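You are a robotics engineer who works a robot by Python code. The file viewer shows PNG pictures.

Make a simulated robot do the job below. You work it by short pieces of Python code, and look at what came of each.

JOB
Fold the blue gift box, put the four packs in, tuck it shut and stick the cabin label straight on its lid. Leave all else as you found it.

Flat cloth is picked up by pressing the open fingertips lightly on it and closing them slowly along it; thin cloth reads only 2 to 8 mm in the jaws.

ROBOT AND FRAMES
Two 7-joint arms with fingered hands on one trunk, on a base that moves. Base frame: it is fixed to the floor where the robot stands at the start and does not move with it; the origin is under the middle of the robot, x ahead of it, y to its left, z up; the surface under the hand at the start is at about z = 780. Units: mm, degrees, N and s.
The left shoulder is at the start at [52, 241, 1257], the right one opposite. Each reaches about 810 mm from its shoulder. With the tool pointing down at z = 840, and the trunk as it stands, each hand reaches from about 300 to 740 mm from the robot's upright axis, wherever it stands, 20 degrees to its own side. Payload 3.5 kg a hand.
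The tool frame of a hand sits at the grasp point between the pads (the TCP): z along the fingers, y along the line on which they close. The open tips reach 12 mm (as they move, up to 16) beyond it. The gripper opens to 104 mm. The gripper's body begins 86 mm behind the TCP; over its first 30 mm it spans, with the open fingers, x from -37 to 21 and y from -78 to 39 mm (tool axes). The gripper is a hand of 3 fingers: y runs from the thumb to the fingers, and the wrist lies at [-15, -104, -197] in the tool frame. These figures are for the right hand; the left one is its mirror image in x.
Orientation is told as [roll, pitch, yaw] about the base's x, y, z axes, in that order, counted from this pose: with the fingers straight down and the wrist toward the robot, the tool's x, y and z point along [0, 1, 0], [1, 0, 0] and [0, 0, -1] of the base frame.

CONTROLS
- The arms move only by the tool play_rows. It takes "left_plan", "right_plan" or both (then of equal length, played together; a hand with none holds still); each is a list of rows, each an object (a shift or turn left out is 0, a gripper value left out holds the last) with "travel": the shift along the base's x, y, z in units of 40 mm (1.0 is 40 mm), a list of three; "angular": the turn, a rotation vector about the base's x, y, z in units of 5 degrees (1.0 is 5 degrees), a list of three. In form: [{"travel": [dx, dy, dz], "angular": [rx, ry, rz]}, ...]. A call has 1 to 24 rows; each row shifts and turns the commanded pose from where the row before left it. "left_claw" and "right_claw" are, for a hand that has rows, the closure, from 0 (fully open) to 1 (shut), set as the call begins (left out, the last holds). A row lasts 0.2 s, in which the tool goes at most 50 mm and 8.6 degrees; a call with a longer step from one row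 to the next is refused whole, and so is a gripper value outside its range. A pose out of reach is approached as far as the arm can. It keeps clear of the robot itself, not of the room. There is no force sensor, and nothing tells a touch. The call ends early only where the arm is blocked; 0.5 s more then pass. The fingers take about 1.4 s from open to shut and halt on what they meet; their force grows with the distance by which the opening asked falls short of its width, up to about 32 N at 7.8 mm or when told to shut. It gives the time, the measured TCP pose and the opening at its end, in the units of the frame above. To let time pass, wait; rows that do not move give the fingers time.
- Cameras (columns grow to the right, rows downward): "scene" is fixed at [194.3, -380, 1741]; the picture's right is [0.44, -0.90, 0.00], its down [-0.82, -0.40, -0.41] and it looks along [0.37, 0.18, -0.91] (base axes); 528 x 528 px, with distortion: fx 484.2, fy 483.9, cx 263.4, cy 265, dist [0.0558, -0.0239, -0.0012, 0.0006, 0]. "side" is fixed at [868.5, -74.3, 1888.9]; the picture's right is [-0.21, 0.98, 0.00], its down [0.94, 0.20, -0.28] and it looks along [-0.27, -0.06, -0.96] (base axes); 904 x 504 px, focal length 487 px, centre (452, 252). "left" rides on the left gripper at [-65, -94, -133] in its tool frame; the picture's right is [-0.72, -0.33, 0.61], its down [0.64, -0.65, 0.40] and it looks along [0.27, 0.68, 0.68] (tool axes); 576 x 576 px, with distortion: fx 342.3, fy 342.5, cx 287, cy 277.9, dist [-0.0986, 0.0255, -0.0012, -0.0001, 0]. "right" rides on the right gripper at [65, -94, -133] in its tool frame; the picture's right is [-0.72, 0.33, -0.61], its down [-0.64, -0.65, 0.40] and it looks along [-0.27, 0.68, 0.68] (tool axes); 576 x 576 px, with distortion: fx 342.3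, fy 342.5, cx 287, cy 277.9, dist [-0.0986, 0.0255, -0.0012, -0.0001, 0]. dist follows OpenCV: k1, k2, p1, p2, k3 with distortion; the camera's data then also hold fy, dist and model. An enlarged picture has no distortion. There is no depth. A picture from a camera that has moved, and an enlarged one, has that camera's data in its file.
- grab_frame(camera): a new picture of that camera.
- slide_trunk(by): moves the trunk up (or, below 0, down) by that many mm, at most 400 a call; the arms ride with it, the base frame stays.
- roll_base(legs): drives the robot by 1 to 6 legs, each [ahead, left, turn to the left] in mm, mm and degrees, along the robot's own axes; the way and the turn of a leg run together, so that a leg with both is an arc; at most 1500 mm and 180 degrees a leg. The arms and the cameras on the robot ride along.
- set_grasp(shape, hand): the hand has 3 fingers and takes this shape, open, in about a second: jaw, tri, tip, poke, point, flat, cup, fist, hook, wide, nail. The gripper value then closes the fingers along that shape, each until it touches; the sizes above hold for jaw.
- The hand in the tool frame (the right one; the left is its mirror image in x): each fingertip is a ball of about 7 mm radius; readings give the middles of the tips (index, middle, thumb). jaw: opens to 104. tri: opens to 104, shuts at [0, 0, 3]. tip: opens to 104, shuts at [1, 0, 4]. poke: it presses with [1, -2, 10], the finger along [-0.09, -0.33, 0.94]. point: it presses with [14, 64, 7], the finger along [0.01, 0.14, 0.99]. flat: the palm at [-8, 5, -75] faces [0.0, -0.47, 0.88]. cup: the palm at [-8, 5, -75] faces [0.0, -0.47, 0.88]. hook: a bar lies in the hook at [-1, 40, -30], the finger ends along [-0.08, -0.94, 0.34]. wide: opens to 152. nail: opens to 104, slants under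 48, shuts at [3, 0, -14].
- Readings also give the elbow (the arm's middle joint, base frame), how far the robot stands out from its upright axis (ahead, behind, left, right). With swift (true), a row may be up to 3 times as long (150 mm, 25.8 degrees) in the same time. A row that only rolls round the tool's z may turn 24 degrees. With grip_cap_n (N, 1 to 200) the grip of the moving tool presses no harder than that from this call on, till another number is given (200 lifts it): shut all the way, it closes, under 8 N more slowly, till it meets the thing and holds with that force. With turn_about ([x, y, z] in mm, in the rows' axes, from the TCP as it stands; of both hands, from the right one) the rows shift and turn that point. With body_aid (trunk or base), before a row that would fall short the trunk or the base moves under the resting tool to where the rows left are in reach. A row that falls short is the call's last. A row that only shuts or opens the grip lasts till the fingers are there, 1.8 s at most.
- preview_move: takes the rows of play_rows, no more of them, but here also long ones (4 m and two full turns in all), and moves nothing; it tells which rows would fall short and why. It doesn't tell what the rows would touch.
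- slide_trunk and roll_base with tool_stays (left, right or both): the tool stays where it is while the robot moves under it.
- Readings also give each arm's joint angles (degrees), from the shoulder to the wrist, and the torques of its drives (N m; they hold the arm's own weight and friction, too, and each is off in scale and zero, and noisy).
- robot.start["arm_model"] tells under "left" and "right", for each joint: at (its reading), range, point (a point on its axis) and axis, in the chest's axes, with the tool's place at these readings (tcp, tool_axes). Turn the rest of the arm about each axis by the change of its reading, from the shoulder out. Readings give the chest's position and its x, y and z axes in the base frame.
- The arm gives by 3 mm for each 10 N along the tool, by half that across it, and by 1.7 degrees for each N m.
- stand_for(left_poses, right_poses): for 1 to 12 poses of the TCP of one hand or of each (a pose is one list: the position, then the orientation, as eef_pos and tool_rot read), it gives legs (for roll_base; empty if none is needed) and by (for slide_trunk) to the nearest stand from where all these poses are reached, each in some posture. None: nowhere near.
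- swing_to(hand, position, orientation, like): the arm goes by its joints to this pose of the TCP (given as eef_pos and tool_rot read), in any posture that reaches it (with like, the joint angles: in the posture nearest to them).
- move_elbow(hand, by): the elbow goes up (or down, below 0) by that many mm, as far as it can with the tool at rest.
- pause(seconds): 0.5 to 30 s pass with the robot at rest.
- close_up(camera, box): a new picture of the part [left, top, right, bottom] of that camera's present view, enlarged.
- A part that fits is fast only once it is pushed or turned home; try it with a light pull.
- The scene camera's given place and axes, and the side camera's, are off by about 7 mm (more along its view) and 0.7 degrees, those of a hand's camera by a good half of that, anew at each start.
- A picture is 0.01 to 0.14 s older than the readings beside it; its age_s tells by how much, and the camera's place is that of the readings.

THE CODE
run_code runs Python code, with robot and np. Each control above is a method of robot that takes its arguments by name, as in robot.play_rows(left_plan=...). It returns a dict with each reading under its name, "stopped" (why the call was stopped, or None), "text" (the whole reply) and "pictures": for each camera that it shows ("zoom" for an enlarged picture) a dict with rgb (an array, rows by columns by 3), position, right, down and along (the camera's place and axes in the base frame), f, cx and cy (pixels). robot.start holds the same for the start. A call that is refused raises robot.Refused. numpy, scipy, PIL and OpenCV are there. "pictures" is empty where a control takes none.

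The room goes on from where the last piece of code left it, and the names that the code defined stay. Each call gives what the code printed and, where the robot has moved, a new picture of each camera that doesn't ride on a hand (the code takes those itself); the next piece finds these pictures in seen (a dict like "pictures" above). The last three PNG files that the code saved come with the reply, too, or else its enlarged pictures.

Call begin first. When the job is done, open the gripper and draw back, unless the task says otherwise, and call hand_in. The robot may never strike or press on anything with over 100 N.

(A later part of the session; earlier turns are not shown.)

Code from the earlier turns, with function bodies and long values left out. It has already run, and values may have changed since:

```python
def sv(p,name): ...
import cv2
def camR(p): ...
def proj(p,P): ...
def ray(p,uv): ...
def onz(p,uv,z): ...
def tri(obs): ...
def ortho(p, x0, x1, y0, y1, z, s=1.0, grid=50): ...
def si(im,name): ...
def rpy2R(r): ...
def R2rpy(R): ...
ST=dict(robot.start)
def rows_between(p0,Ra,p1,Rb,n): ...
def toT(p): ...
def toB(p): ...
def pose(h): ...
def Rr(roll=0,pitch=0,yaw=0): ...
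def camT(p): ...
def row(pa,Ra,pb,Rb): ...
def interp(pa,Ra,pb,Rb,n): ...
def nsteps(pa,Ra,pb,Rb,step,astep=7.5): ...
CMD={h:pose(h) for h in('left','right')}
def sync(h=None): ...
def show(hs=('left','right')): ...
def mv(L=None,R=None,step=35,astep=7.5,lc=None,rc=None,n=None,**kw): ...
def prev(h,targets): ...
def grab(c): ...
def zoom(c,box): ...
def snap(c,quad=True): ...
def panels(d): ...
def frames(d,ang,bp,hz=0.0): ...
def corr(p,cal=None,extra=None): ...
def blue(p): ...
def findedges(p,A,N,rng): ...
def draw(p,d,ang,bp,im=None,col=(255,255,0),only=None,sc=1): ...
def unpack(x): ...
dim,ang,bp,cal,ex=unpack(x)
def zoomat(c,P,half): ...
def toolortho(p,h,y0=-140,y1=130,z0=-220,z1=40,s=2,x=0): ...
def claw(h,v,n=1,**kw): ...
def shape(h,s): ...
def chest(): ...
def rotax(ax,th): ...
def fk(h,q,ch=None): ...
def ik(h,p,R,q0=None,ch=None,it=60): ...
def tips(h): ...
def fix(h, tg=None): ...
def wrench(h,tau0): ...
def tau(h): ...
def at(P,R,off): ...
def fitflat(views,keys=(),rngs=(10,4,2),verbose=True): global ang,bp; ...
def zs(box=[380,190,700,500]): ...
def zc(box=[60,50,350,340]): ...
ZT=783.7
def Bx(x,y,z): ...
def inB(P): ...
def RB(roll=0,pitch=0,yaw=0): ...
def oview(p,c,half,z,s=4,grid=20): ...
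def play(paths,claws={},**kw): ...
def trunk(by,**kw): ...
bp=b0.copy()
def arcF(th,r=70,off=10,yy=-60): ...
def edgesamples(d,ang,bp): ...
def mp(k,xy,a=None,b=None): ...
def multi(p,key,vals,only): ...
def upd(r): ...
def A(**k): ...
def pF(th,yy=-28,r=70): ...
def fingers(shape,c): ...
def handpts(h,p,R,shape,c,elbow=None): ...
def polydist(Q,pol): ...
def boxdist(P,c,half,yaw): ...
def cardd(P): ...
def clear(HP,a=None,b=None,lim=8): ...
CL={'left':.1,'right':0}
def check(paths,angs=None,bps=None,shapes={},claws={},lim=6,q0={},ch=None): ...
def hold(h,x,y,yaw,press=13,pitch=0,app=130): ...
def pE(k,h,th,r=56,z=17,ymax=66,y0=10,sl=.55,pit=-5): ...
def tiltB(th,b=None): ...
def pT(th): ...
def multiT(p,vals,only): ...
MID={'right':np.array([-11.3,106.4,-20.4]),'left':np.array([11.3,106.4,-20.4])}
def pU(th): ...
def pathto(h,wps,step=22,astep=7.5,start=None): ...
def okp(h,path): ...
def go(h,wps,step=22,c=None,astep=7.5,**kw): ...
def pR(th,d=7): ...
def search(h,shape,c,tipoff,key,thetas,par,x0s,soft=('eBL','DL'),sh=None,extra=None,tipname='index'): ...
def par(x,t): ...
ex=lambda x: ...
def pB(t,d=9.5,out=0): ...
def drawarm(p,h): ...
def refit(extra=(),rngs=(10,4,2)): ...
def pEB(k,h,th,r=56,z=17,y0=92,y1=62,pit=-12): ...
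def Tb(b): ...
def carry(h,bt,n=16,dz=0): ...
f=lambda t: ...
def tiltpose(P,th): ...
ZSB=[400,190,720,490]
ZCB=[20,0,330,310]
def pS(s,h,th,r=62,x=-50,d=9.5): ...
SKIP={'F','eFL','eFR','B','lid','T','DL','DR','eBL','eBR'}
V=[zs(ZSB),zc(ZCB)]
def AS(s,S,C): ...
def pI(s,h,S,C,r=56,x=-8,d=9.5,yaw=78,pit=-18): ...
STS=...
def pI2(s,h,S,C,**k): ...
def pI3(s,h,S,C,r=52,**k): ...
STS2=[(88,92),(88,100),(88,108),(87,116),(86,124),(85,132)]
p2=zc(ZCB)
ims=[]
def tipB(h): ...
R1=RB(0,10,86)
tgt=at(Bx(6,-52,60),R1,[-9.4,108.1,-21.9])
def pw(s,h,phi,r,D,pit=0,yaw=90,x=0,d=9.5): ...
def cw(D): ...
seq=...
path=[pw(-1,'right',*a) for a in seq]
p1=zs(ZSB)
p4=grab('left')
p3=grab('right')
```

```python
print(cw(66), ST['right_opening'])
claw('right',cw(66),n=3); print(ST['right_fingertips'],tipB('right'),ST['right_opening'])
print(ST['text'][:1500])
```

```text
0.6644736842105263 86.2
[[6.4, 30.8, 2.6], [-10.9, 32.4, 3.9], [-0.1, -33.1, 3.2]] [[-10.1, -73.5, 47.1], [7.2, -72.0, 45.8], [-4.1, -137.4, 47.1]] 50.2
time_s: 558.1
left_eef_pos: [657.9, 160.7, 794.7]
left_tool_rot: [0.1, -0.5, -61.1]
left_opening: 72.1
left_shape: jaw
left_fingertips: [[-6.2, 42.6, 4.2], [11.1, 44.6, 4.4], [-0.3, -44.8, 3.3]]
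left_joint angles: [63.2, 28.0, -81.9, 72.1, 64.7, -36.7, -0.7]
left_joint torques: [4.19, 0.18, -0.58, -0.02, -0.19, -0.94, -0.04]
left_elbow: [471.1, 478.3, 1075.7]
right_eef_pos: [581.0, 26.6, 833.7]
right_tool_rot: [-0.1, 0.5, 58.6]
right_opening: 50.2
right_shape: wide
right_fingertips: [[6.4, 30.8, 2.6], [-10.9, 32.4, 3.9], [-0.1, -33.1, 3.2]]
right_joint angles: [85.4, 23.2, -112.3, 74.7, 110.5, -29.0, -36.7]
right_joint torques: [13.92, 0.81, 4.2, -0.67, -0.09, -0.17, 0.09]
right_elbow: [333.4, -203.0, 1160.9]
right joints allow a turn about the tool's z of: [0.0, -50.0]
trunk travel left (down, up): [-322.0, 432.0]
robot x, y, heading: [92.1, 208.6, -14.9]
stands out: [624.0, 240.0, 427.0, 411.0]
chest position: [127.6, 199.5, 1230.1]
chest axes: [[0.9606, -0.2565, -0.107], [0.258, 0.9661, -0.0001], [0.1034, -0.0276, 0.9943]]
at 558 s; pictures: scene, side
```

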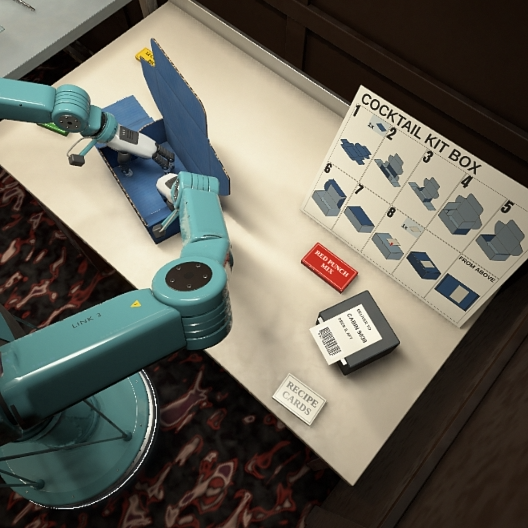

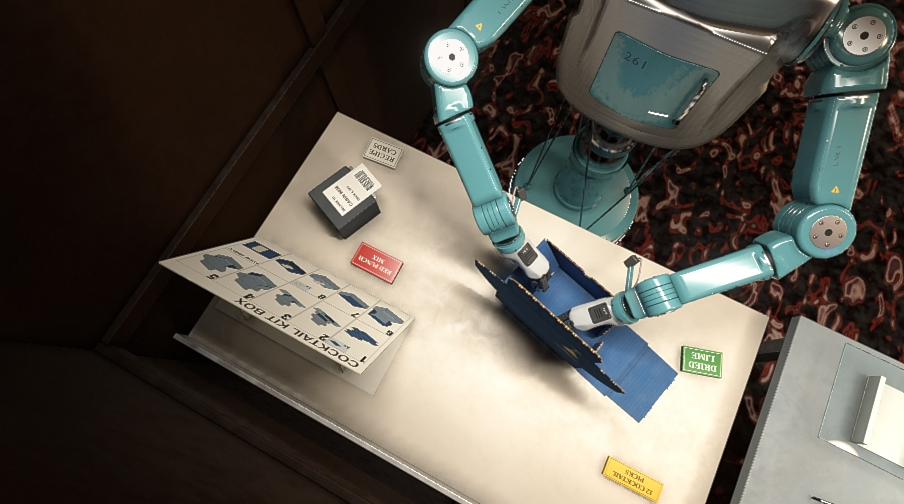

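```python
def stepw(s,h,a,**k):
    mv(**{('R' if h=='right' else 'L'):pw(s,h,*a,**k)},step=6,astep=4); claw(h,cw(a[2]),n=2); print(a,tipB(h),ST[h+'_opening'])
for a in [(58,55,58),(64,55,51),(70,55,46),(75,55,41)]:
    stepw(-1,'right',a)
p1=zs(ZSB); p4=grab('left'); p3=grab('right'); sv(p1,'a.png'); sv(p4,'b.png'); sv(p3,'c.png')
```

```text
(58, 55, 58) [[-10.1, -74.5, 42.7], [6.1, -75.6, 42.9], [-4.0, -132.7, 44.0]] 44.1
(64, 55, 51) [[-10.0, -80.3, 39.2], [8.1, -79.6, 39.8], [-3.4, -125.3, 41.8]] 33.9
(70, 55, 46) [[-9.8, -84.0, 35.8], [7.4, -84.7, 36.1], [-4.5, -131.4, 37.7]] 30.9
(75, 55, 41) [[-7.7, -91.0, 34.3], [8.8, -90.6, 35.0], [-2.9, -126.6, 35.8]] 24.5
at 566 s; pictures: scene, side, a.png, b.png, c.png
```

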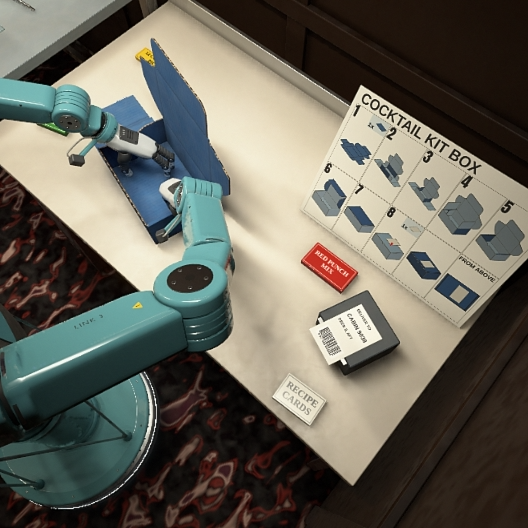

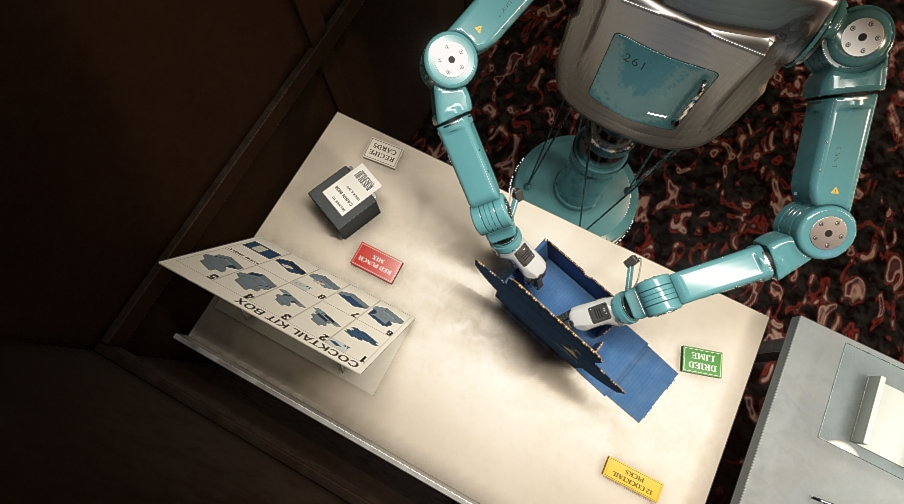

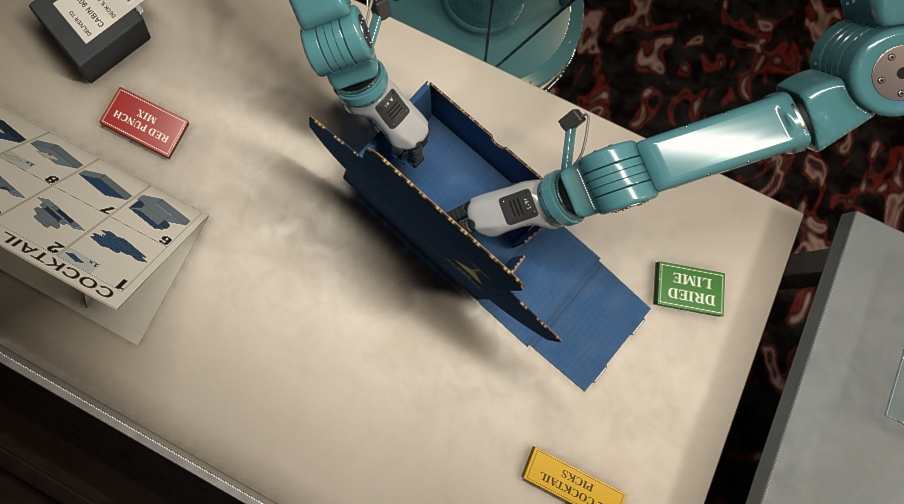

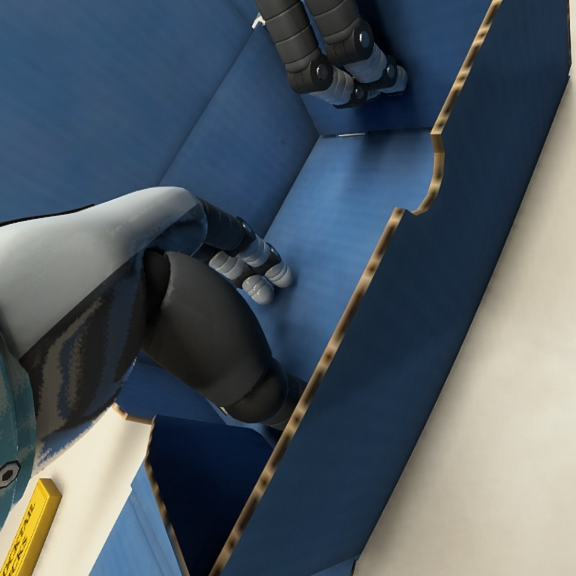

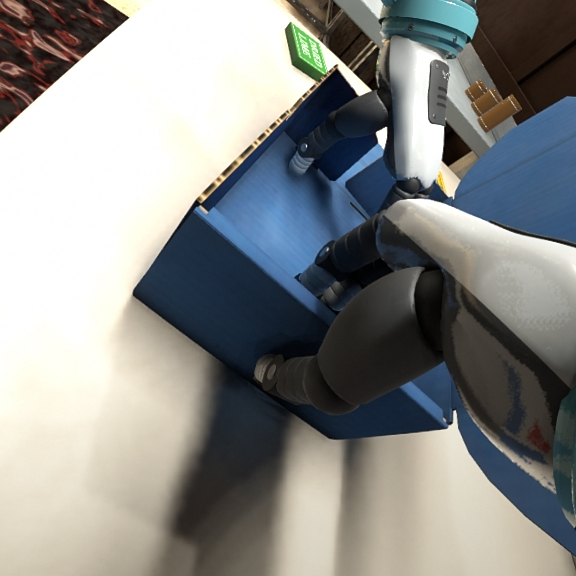

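```python
z0=zoom('left',[290,70,450,200])
ang.update(SR=90,GR=90,IR=90)
si(draw(z0,dim,ang,bp,only=['_slots','IR']),'a.png')
mv(R=(Bx(1,-111,34),RB(0,0,90)),step=3); claw('right',cw(33),n=2,grip_cap_n=15); print(tipB('right'),ST['right_opening'])
mv(R=(Bx(1,-114,32),RB(0,0,90)),step=3); claw('right',1,n=4,grip_cap_n=15); print(tipB('right'),ST['right_opening'])
z1=zoom('left',[290,70,450,200]); si(draw(z1,dim,ang,bp,only=['_slots','IR']),'b.png'); sv(z1,'c.png')
```

```text
[[-6.5, -92.7, 31.7], [10.6, -92.2, 32.5], [-0.7, -127.0, 33.4]] 24.4
[[-7.3, -92.5, 30.0], [10.5, -91.8, 30.6], [-1.4, -126.5, 32.1]] 23.7
at 570 s; pictures: scene, side, a.png, b.png, c.png
```

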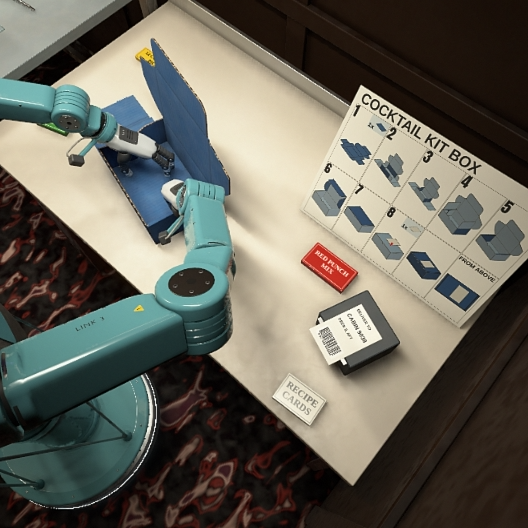

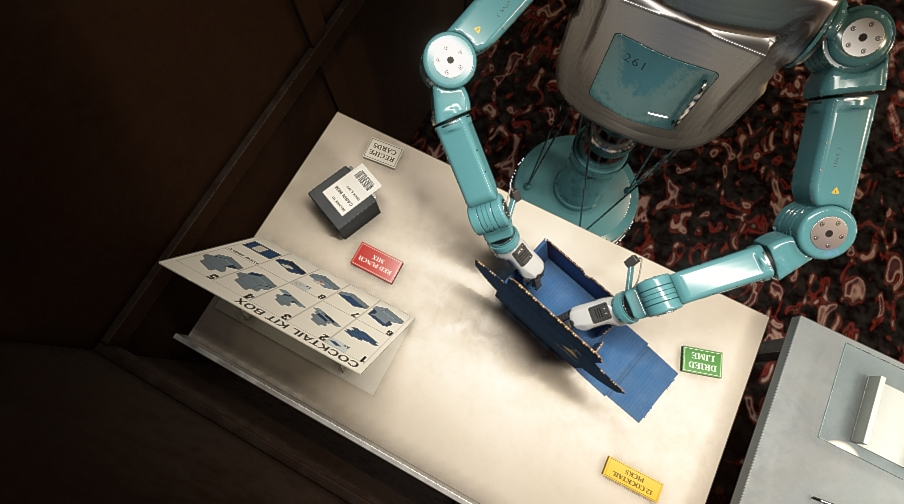

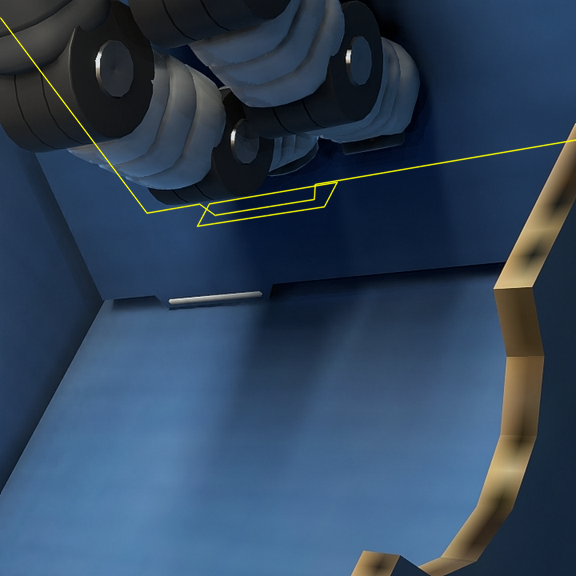

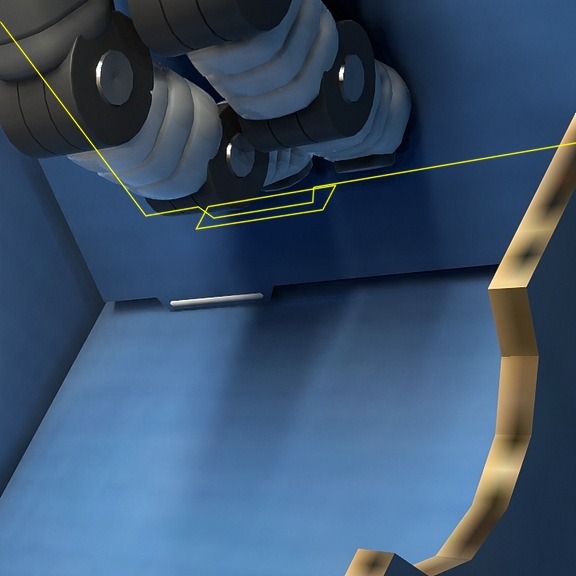

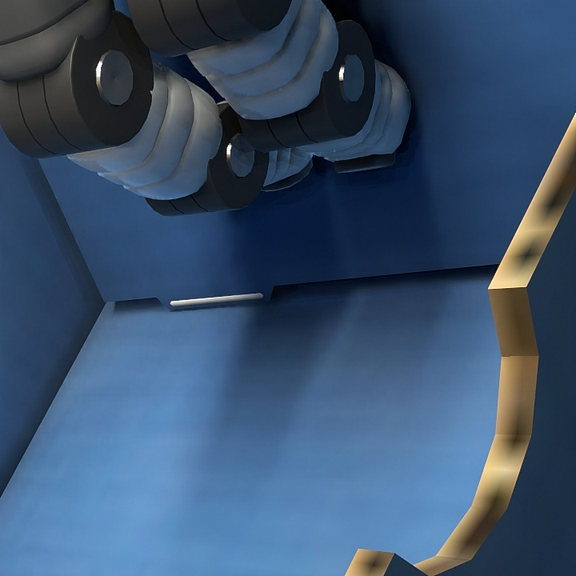

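```python
z=zoom('right',[150,170,270,290]); sv(z,'a.png')
z2=zoomat('side',Bx(-50,-105,60),55); sv(z2,'b.png')
print(inB(onz(z1,[[172,303]],ZT+1)[0]) if True else '', inB(onz(z1,[[262,296]],ZT+1)[0]))
z3=zoomat('scene',Bx(-50,-105,60),70); sv(z3,'c.png')
```

```text
[ 51.3680529  -89.38610277   1.        ] [ 28.57142487 -89.09277602   1.        ]
at 570 s; pictures: a.png, b.png, c.png
```

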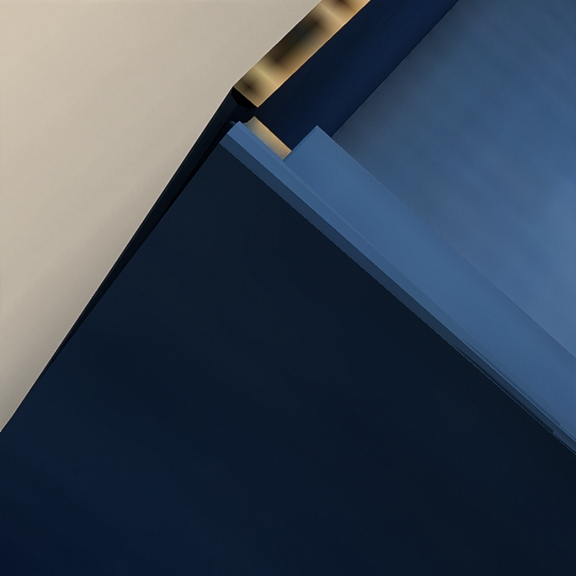

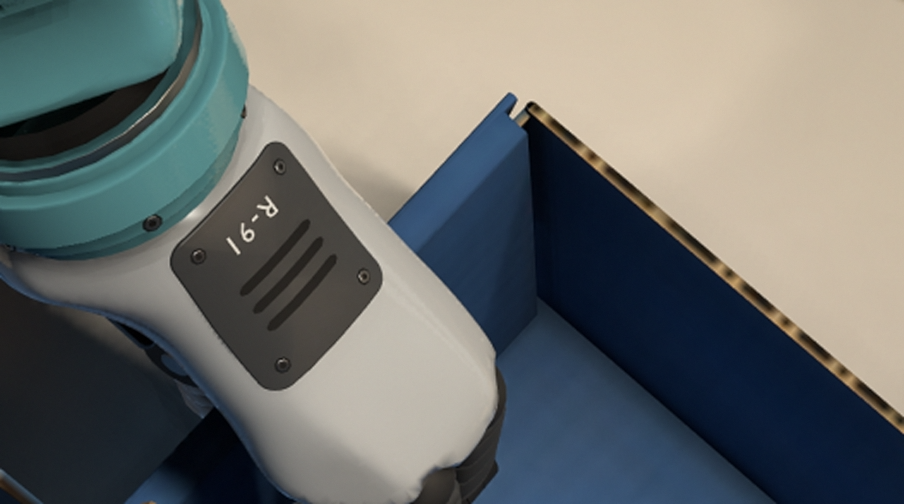

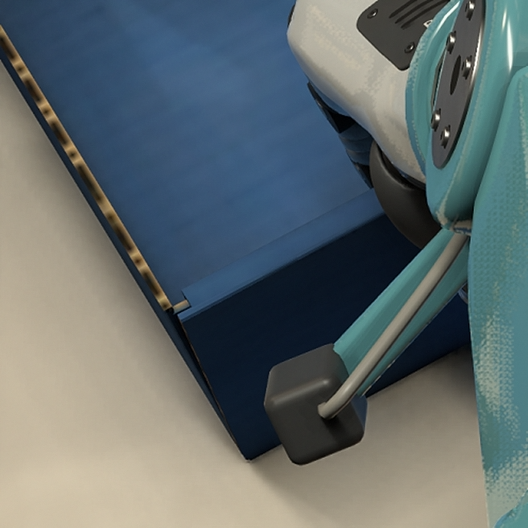

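```python
def tabs():
    z=zoom('left',[290,70,450,200]); return z
for pit,y,zz in[(-4,-113,33),(-8,-113,34)]:
    mv(R=(Bx(1,y,zz),RB(0,pit,90)),step=3,astep=2); claw('right',1,n=4,grip_cap_n=24); print(pit,tipB('right'),ST['right_opening'])
    if ST['right_opening']<14: break
z1=tabs(); si(draw(z1,dim,ang,bp,only=['_slots','IR']),'b.png')
p3=grab('right'); sv(p3,'c.png')
```

```text
-4 [[-5.3, -96.9, 33.4], [11.4, -96.2, 33.9], [0.2, -125.9, 33.3]] 20.6
-8 [[-6.8, -106.1, 33.5], [9.8, -104.5, 33.3], [-0.9, -123.6, 32.3]] 14.0
at 574 s; pictures: scene, side, b.png, c.png
```

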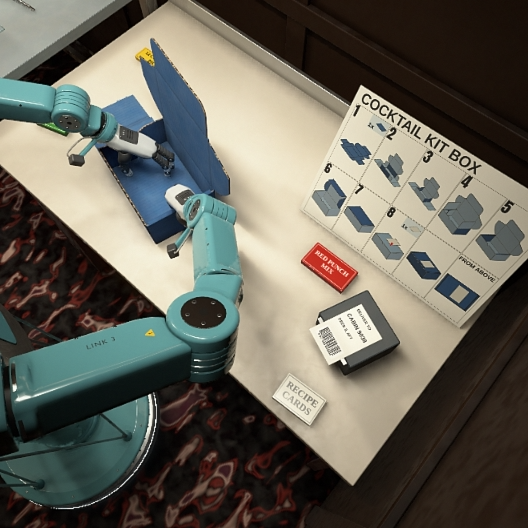

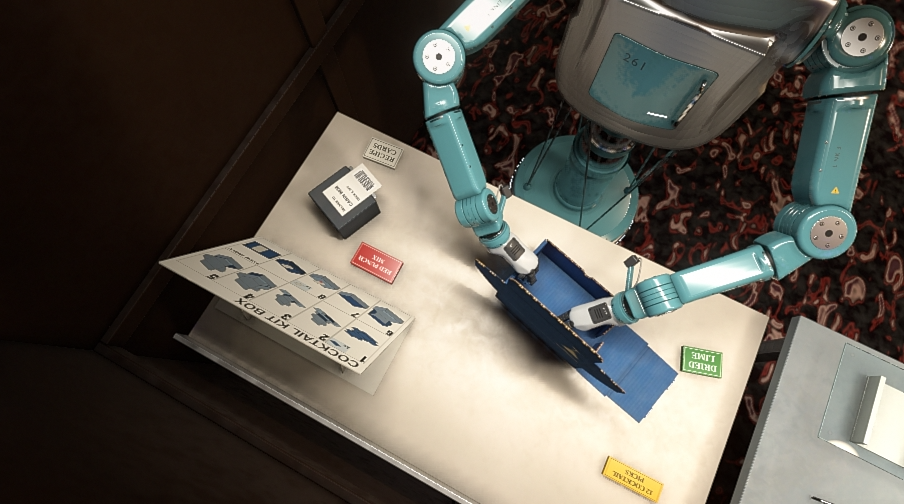

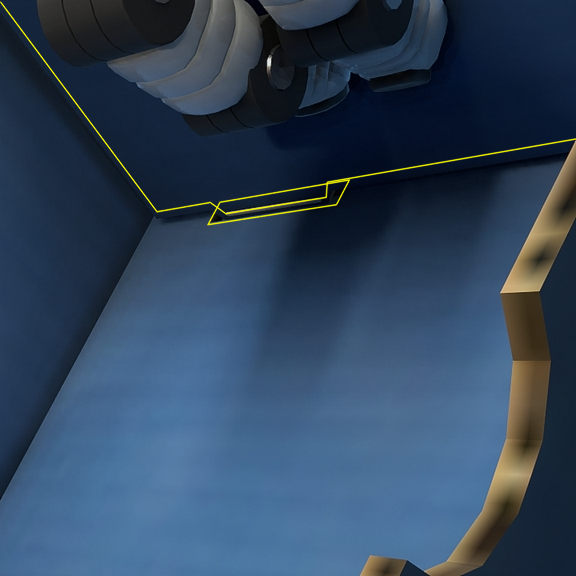

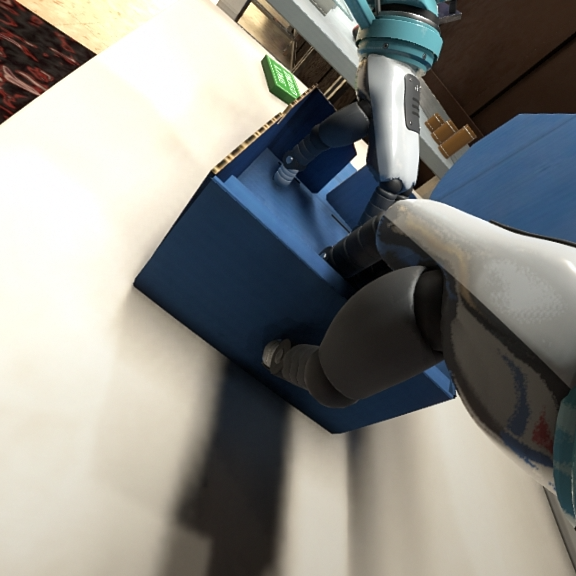

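```python
claw('right',cw(50),n=3); print(tipB('right'))
z1=tabs(); sv(z1,'a.png')
mv(R=(Bx(1,-114,125),RB(0,-4,90)),step=15)
p4=grab('left'); sv(p4,'b.png'); z2=zoomat('side',Bx(0,-100,40),100); sv(z2,'c.png')
```

```text
[[-7.0, -90.4, 35.9], [9.9, -90.1, 35.5], [-1.1, -139.1, 29.1]]
at 577 s; pictures: scene, side, a.png, b.png, c.png
```

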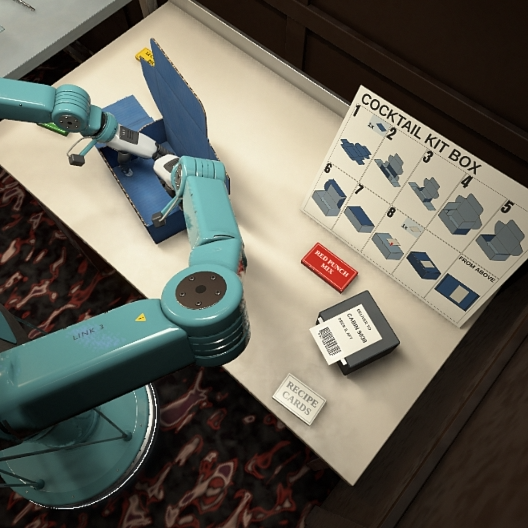

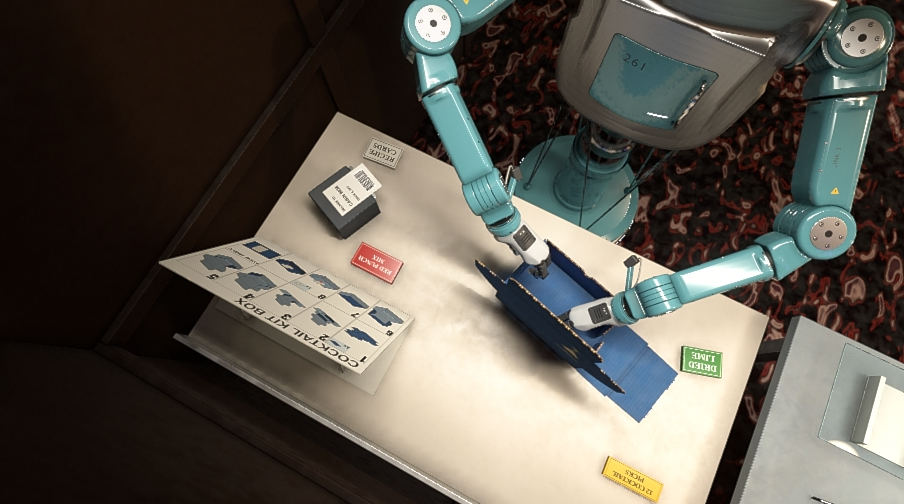

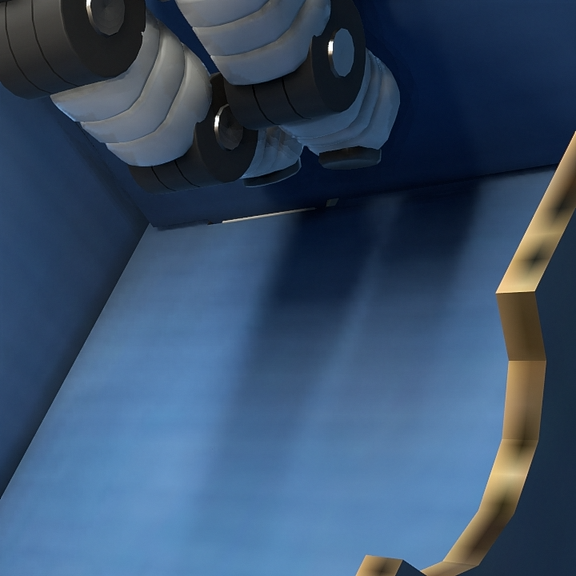

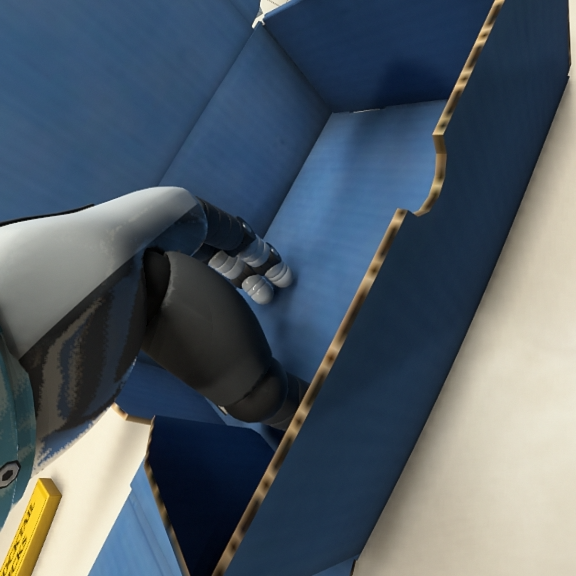

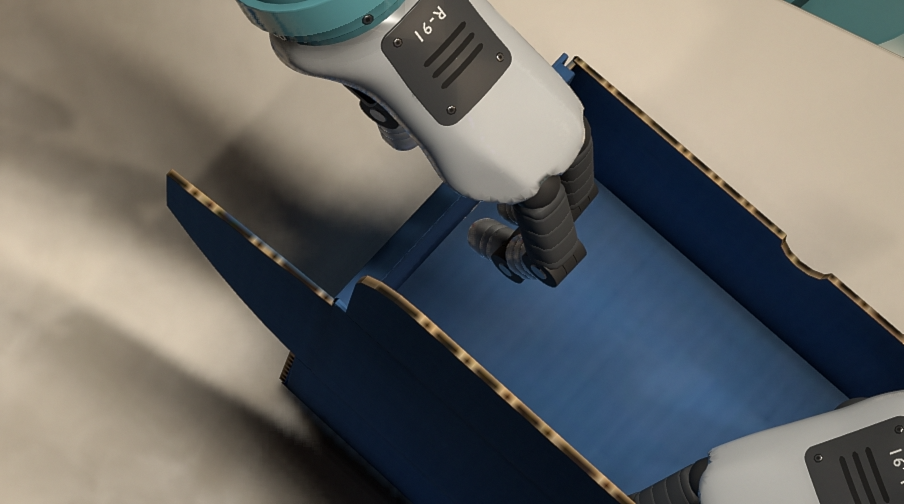

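```python
ang.update(SR=90,GR=90,IR=90,F=89,B=89)
mv(L=(CMD['left'][0]+[0,0,30],None),step=8)
sync()
go('left',[(CMD['left'][0]+[0,0,110],None)],step=20)
tg=(np.array([500,300,960.]),Rr(0,-10,-25))
check({'left':pathto('left',[tg])})
go('left',[tg])
go('right',[(CMD['right'][0]+[0,0,25],None)])
shape('right','jaw'); claw('right',.55,n=2); CL['right']=.55
for y in (0,-40):
    wps=[(Bx(-80,y,140),RB(0,0,0)),(Bx(-80,y,58),RB(0,0,0))]
    path=pathto('right',wps); check({'right':path}); print(okp('right',path))
SKIP=set(SKIP)|{'SR','GR','IR'}
V=refit(); si(draw(V[0],dim,ang,bp),'a.png')
```

```text
Traceback (most recent call last):
  File "code118", line 6, in <module>
    check({'left':pathto('left',[tg])})
    ~~~~~^^^^^^^^^^^^^^^^^^^^^^^^^^^^^^
  File "code45", line 77, in check
    HP[h]=handpts(h,np.array(p),R,shapes.get(h,ST[h+'_shape']),c,el)
          ~~~~~~~^^^^^^^^^^^^^^^^^^^^^^^^^^^^^^^^^^^^^^^^^^^^^^^^^^^
  File "code45", line 26, in handpts
    for k,v in fingers(shape,c).items():
               ~~~~~~~^^^^^^^^^
  File "code45", line 20, in fingers
    return {k:np.array(v,float) for k,v in F.items()}
                                           ^
UnboundLocalError: cannot access local variable 'F' where it is not associated with a value
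at 581 s; pictures: scene, side
```

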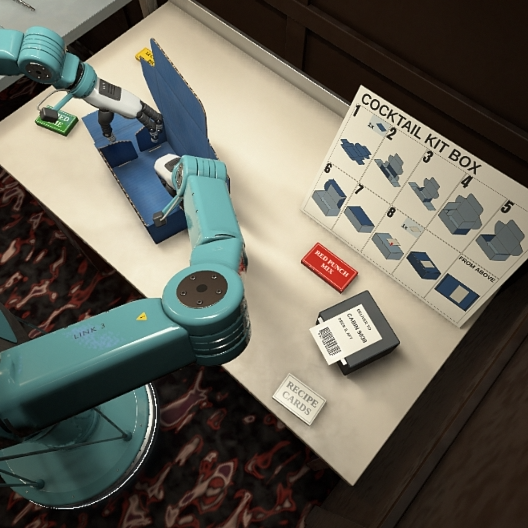

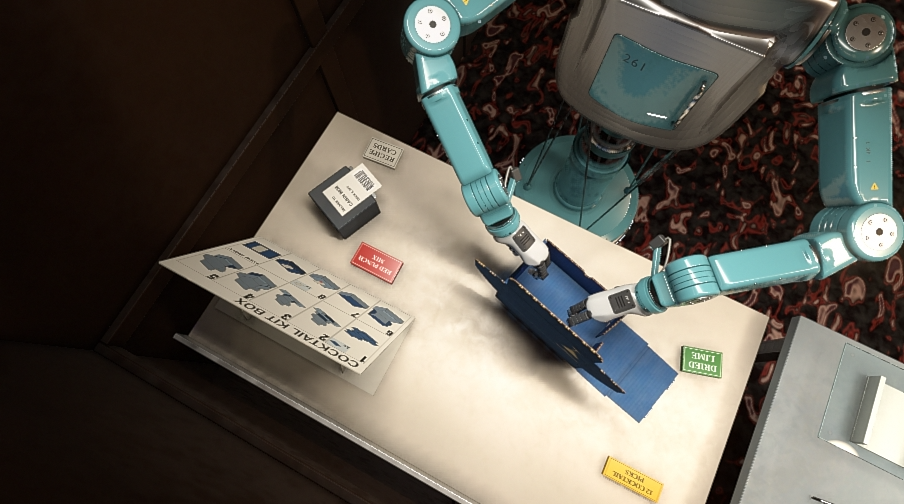

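```python
go('right',[(CMD['right'][0]+[0,0,25],None)])
shape('right','jaw'); claw('right',.55,n=2,grip_cap_n=20); CL['right']=.55
tg=(np.array([500,300,960.]),Rr(0,-10,-35))
check({'left':pathto('left',[tg])})
go('left',[tg])
SKIP=set(SKIP)|{'SR','GR','IR'}
V=refit(); si(draw(V[0],dim,ang,bp),'a.png')
for y in (0,-40):
    wps=[(Bx(-80,y,140),RB(0,0,0)),(Bx(-80,y,58),RB(0,0,0))]
    path=pathto('right',wps); check({'right':path}); print(okp('right',path))
```

```text
q end {'left': [58.0, 80.0, -66.0, 118.0, 75.0, -34.0, 4.0]}
bp [586.4  50.4 783.7 -16.1] {} n 56 med 0.23

q end {'right': [73.0, -5.0, -99.0, 78.0, 32.0, -89.0, 107.0]}
True

q end {'right': [75.0, 2.0, -102.0, 89.0, 33.0, -90.0, 111.0]}
True
at 588 s; pictures: scene, side, a.png
```

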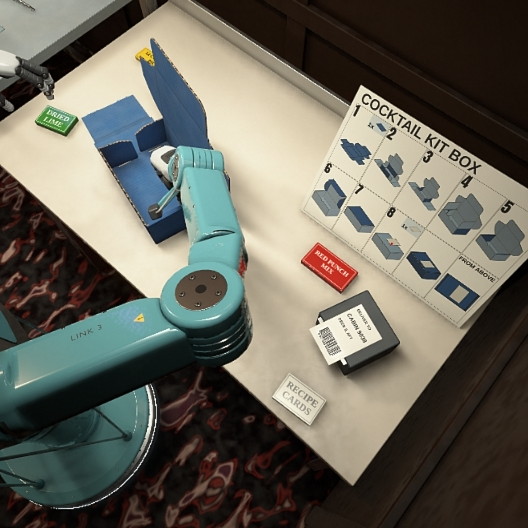

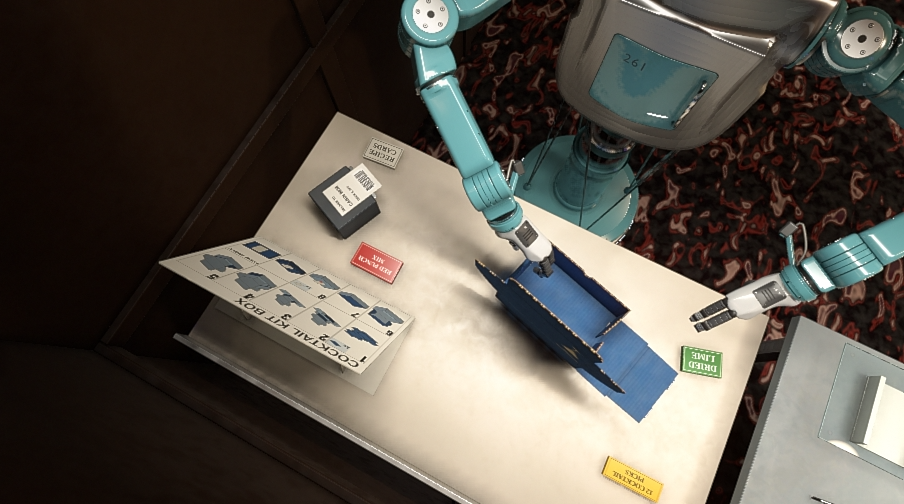

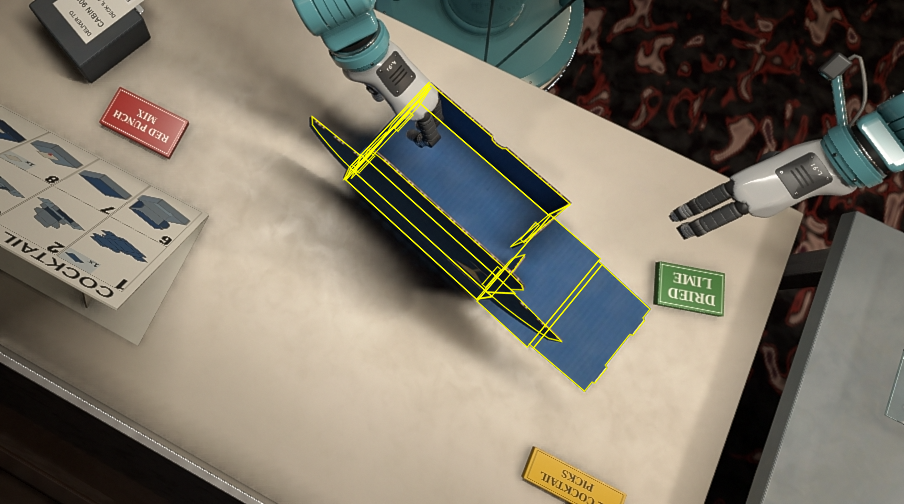

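```python
print([ (j['range']) for j in robot.start['arm_model']['right']['joints']] if isinstance(robot.start['arm_model']['right'],dict) and 'joints' in robot.start['arm_model']['right'] else robot.start['arm_model']['right'].keys())
go('right',[(Bx(-79,0,140),RB(0,0,0))]); show()
go('right',[(Bx(-79,0,56),RB(0,0,0))],step=15)
claw('right',1,n=5,grip_cap_n=22); print(ST['right_opening'],tipB('right'))
bt=[565,-25,783.7,20]
path=carry('right',bt,n=18,dz=0); print(okp('right',path))
play({'right':path})
bp=np.array([565,-25,783.7,15.]); V=refit(rngs=(25,10,4,2)); si(draw(V[0],dim,ang,bp),'a.png'); show()
```

```text
dict_keys(['at', 'range', 'point', 'axis', 'slides', 'tcp', 'tool_axes'])
left p [499.6 298.4 961.2] rpy [ -0.1  -9.9 -35. ] err [-0.4 -1.6  1.2] open 72.6 q [62.3, 80.3, -70.5, 117.9, 75.1, -33.4, 4.8] el [ 162.  532. 1194.]
right p [507.8  72.6 923.6] rpy [  0.1  -0.1 -16.1] err [-2.6  0.4 -0.1] open 46.8 q [90.0, -5.1, -103.2, 86.7, 49.5, -90.8, 113.1] el [ 391. -185. 1188.]
1.3 [[-76.3, 10.1, 54.3], [-76.1, -8.3, 52.6], [-87.9, 2.6, 55.9]]
True
bp [563.  -33.  783.7  14.2] {} n 55 med 0.18
left p [499.7 298.3 961. ] rpy [ -0.1  -9.9 -35. ] err [-0.3 -1.7  1. ] open 72.6 q [62.2, 80.2, -70.6, 117.8, 75.0, -33.2, 4.7] el [ 163.  533. 1190.]
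right p [488.5 -49.8 840.8] rpy [-0.  -0.2 20. ] err [-2.2  2.3  1.1] open 0.7 q [74.2, 29.8, -102.0, 109.5, 26.0, -63.8, 78.5] el [ 349. -364. 1119.]
at 599 s; pictures: scene, side, a.png
```

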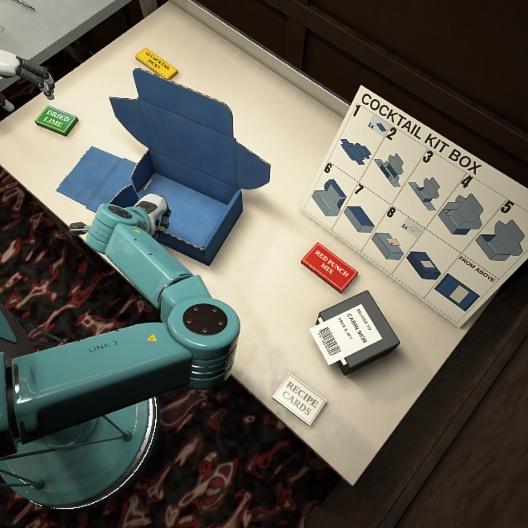

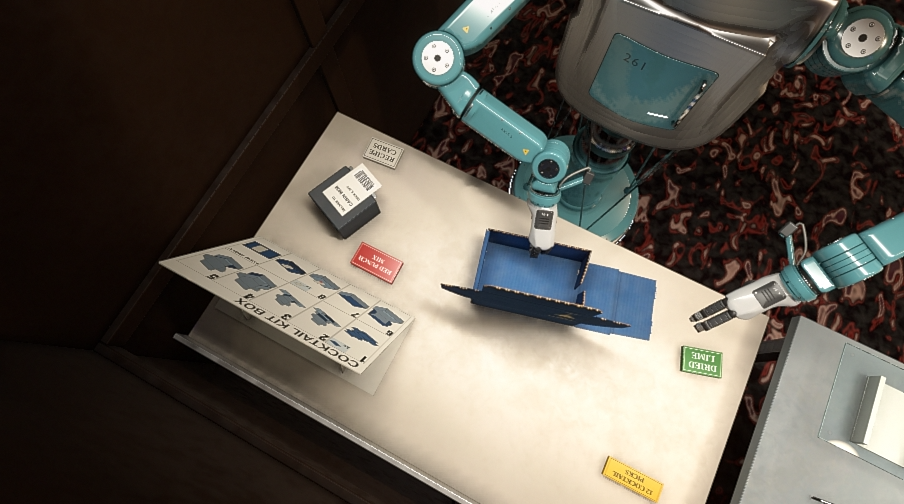

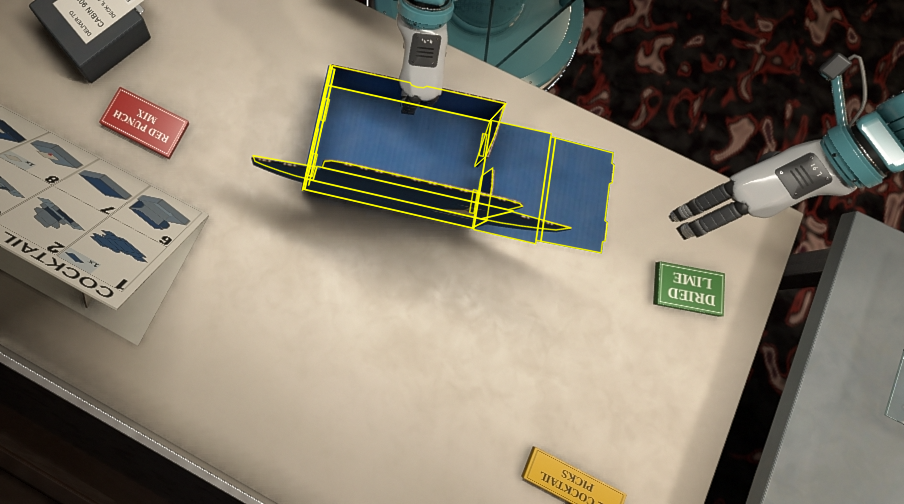

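```python
claw('right',.7,n=3); mv(R=(Bx(-79,0,56),RB(0,0,0)),step=5,astep=3); claw('right',1,n=4,grip_cap_n=24); CL['right']=1
V=refit()
shape('left','flat'); CL['left']=0
Rl=RB(0,-24,-30)
P0=at(Bx(-125,222,90),Rl,MID['left']); P1=at(Bx(-105,211,10),Rl,MID['left']); P2=at(Bx(-54,182,10),Rl,MID['left'])
path=pathto('left',[P0,P1]); check({'left':path}); print(okp('left',path))
print(STS,STS2)
```

```text
bp [560.2 -33.4 783.7  14.1] {} n 56 med 0.18
Rthumbtip-F -3@0; Lindextip-table 0@16; Rindex3-F 1@0; Rindex2-F 1@0; Rindextip-F 1@0; Rmiddletip-F 1@0; Rthumb3-F 2@0; Lmiddletip-table 3@16; Rthumb2-F 5@0
q end {'left': [-3.0, 48.0, -67.0, 114.0, -62.0, -49.0, 98.0]}
True
[(np.float64(52.36489232473253), 0), (np.float64(56.36489232473253), 3), (np.float64(60.36489232473253), 9), (66, 17), (71, 27), (75, 38), (79, 50), (82, 62), (83, 74), (83, 85), (81, 96), (79, 106), (77, 114), (75, 122)] [(88, 92), (88, 100), (88, 108), (87, 116), (86, 124), (85, 132)]
at 605 s; pictures: scene, side, 862_zoom.png, 863_zoom.png
```

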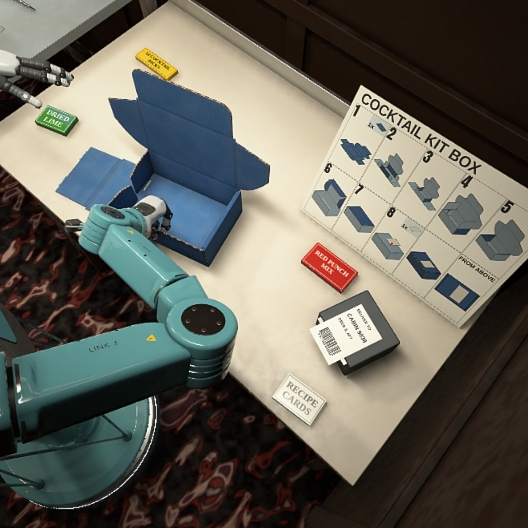

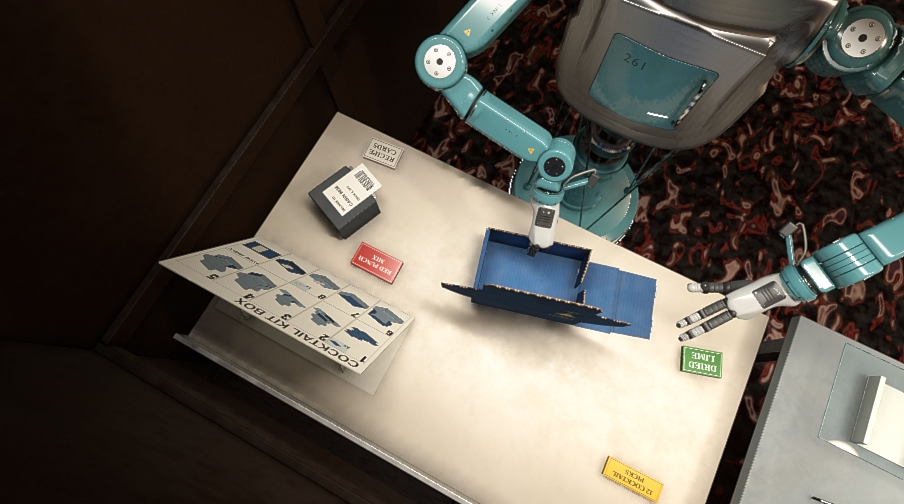

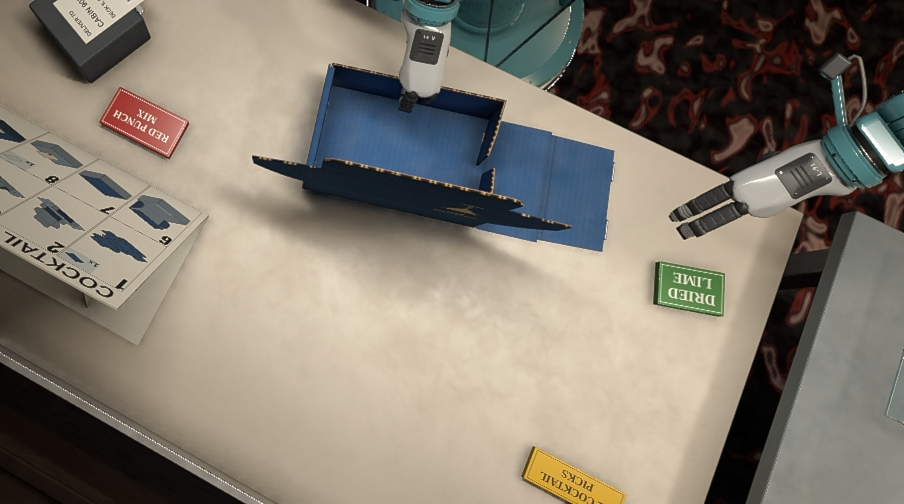

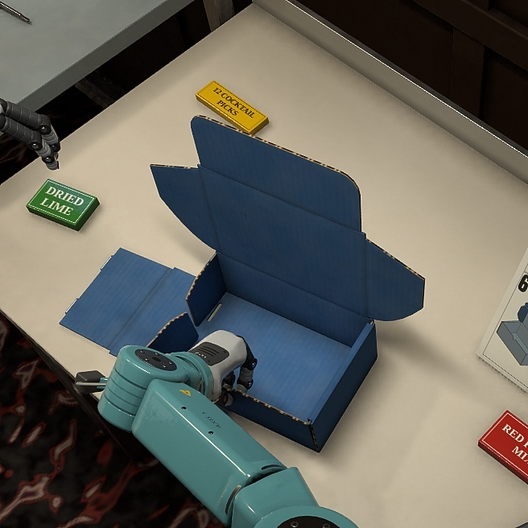

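```python
go('left',[P0]); go('left',[P1],step=15); print(tipB('left'))
PR0=CMD['right']
path=[tiltpose(PR0,t) for t in np.linspace(2,15,8)]
print(okp('right',path)); play({'right':path})
p=grab('left'); si(draw(p,dim,ang,tiltB(15),only=['SL','IL','F']),'a.png')
p=zs(ZSB); si(draw(p,dim,ang,tiltB(15),only=['SL','IL','F','T']),'b.png'); show()
```

```text
[[-124.0, 196.4, 10.1], [-103.8, 209.1, 11.4], [-178.3, 193.8, 15.0]]
True
left p [320.  158.6 733.1] rpy [  0.  -24.  -15.9] err [ 1.7 -0.5  1.3] open 0.0 q [12.3, 51.2, -85.3, 114.8, -59.7, -58.3, 103.8] el [ 117.  458. 1013.]
right p [504.1 -45.3 877.3] rpy [-0.3 14.8 14.2] err [-1.7  2.3  0. ] open 0.2 q [80.4, 23.4, -94.8, 98.4, 52.9, -72.2, 67.4] el [ 371. -333. 1145.]
at 612 s; pictures: scene, side, a.png, b.png
```

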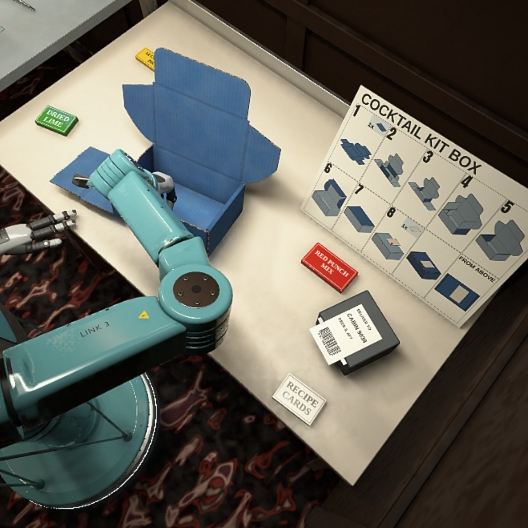

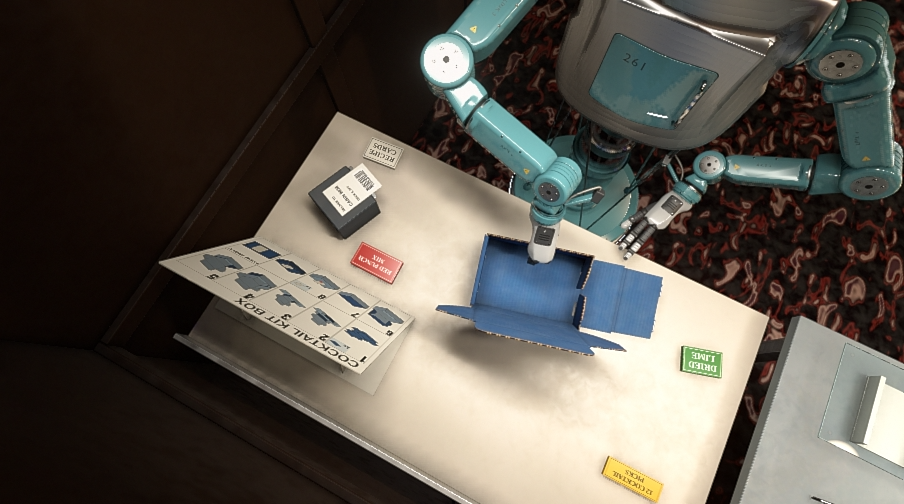

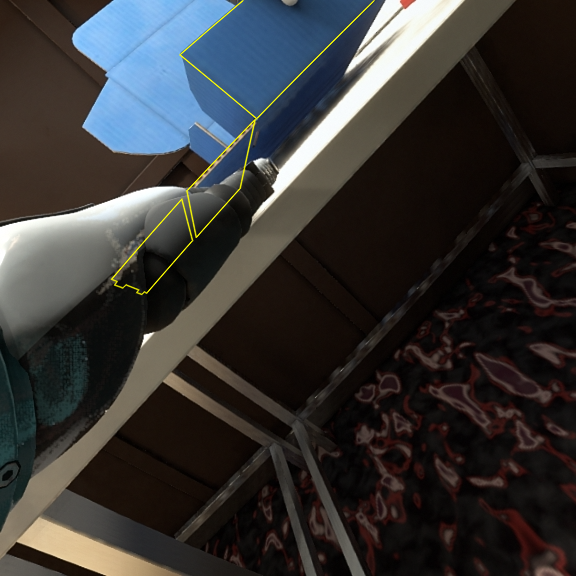

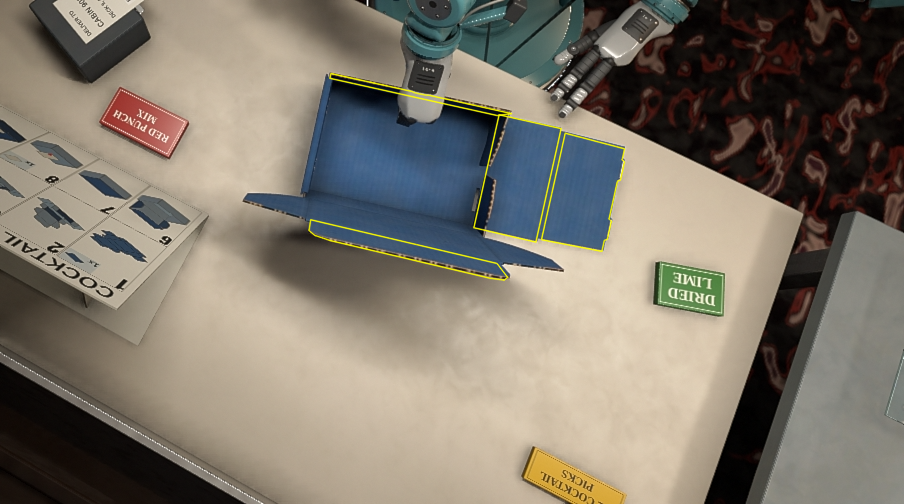

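```python
path=pathto('left',[P2],step=10); check({'left':path},bps=[tiltB(15)])
go('left',[P2],step=10); print(tipB('left'))
play({'right':[tiltpose(PR0,t) for t in np.linspace(13,0,7)]})
mv(R=(PR0[0]+[0,0,-3],None))
ang['SL']=15
V=[zs(ZSB),zc(ZCB)]; fitflat(V,['SL','IL']); si(draw(V[0],dim,ang,bp),'a.png'); si(draw(V[1],dim,ang,bp),'b.png'); show()
```

```text
Rthumbtip-F -3@0; Lindextip-table 0@0; Rindex3-F 1@0; Rindex2-F 1@0; Rindextip-F 1@0; Rmiddletip-F 1@0; Rthumb3-F 2@0; Lmiddletip-table 3@0; Rthumb2-F 5@0
q end {'left': [9.0, 45.0, -71.0, 110.0, -52.0, -49.0, 94.0]}
[[-74.0, 169.0, 9.2], [-53.8, 181.7, 10.5], [-128.3, 166.3, 14.1]]
bp [561.9 -30.9 783.7  14.3] {'SL': 23.0, 'IL': 1.8} n 55 med 0.05
left p [376.4 143.8 732. ] rpy [ -0.1 -23.8 -15.9] err [1.5 0.3 0.2] open 0.0 q [18.1, 46.8, -81.7, 111.0, -50.5, -53.8, 98.6] el [ 143.  440. 1005.]
right p [485.6 -49.3 839.9] rpy [ 0.3 -0.4 14.3] err [-0.8  3.2  3.2] open 0.2 q [72.5, 28.5, -100.6, 110.2, 24.0, -69.4, 83.8] el [ 350. -359. 1108.]
at 616 s; pictures: scene, side, a.png, b.png
```

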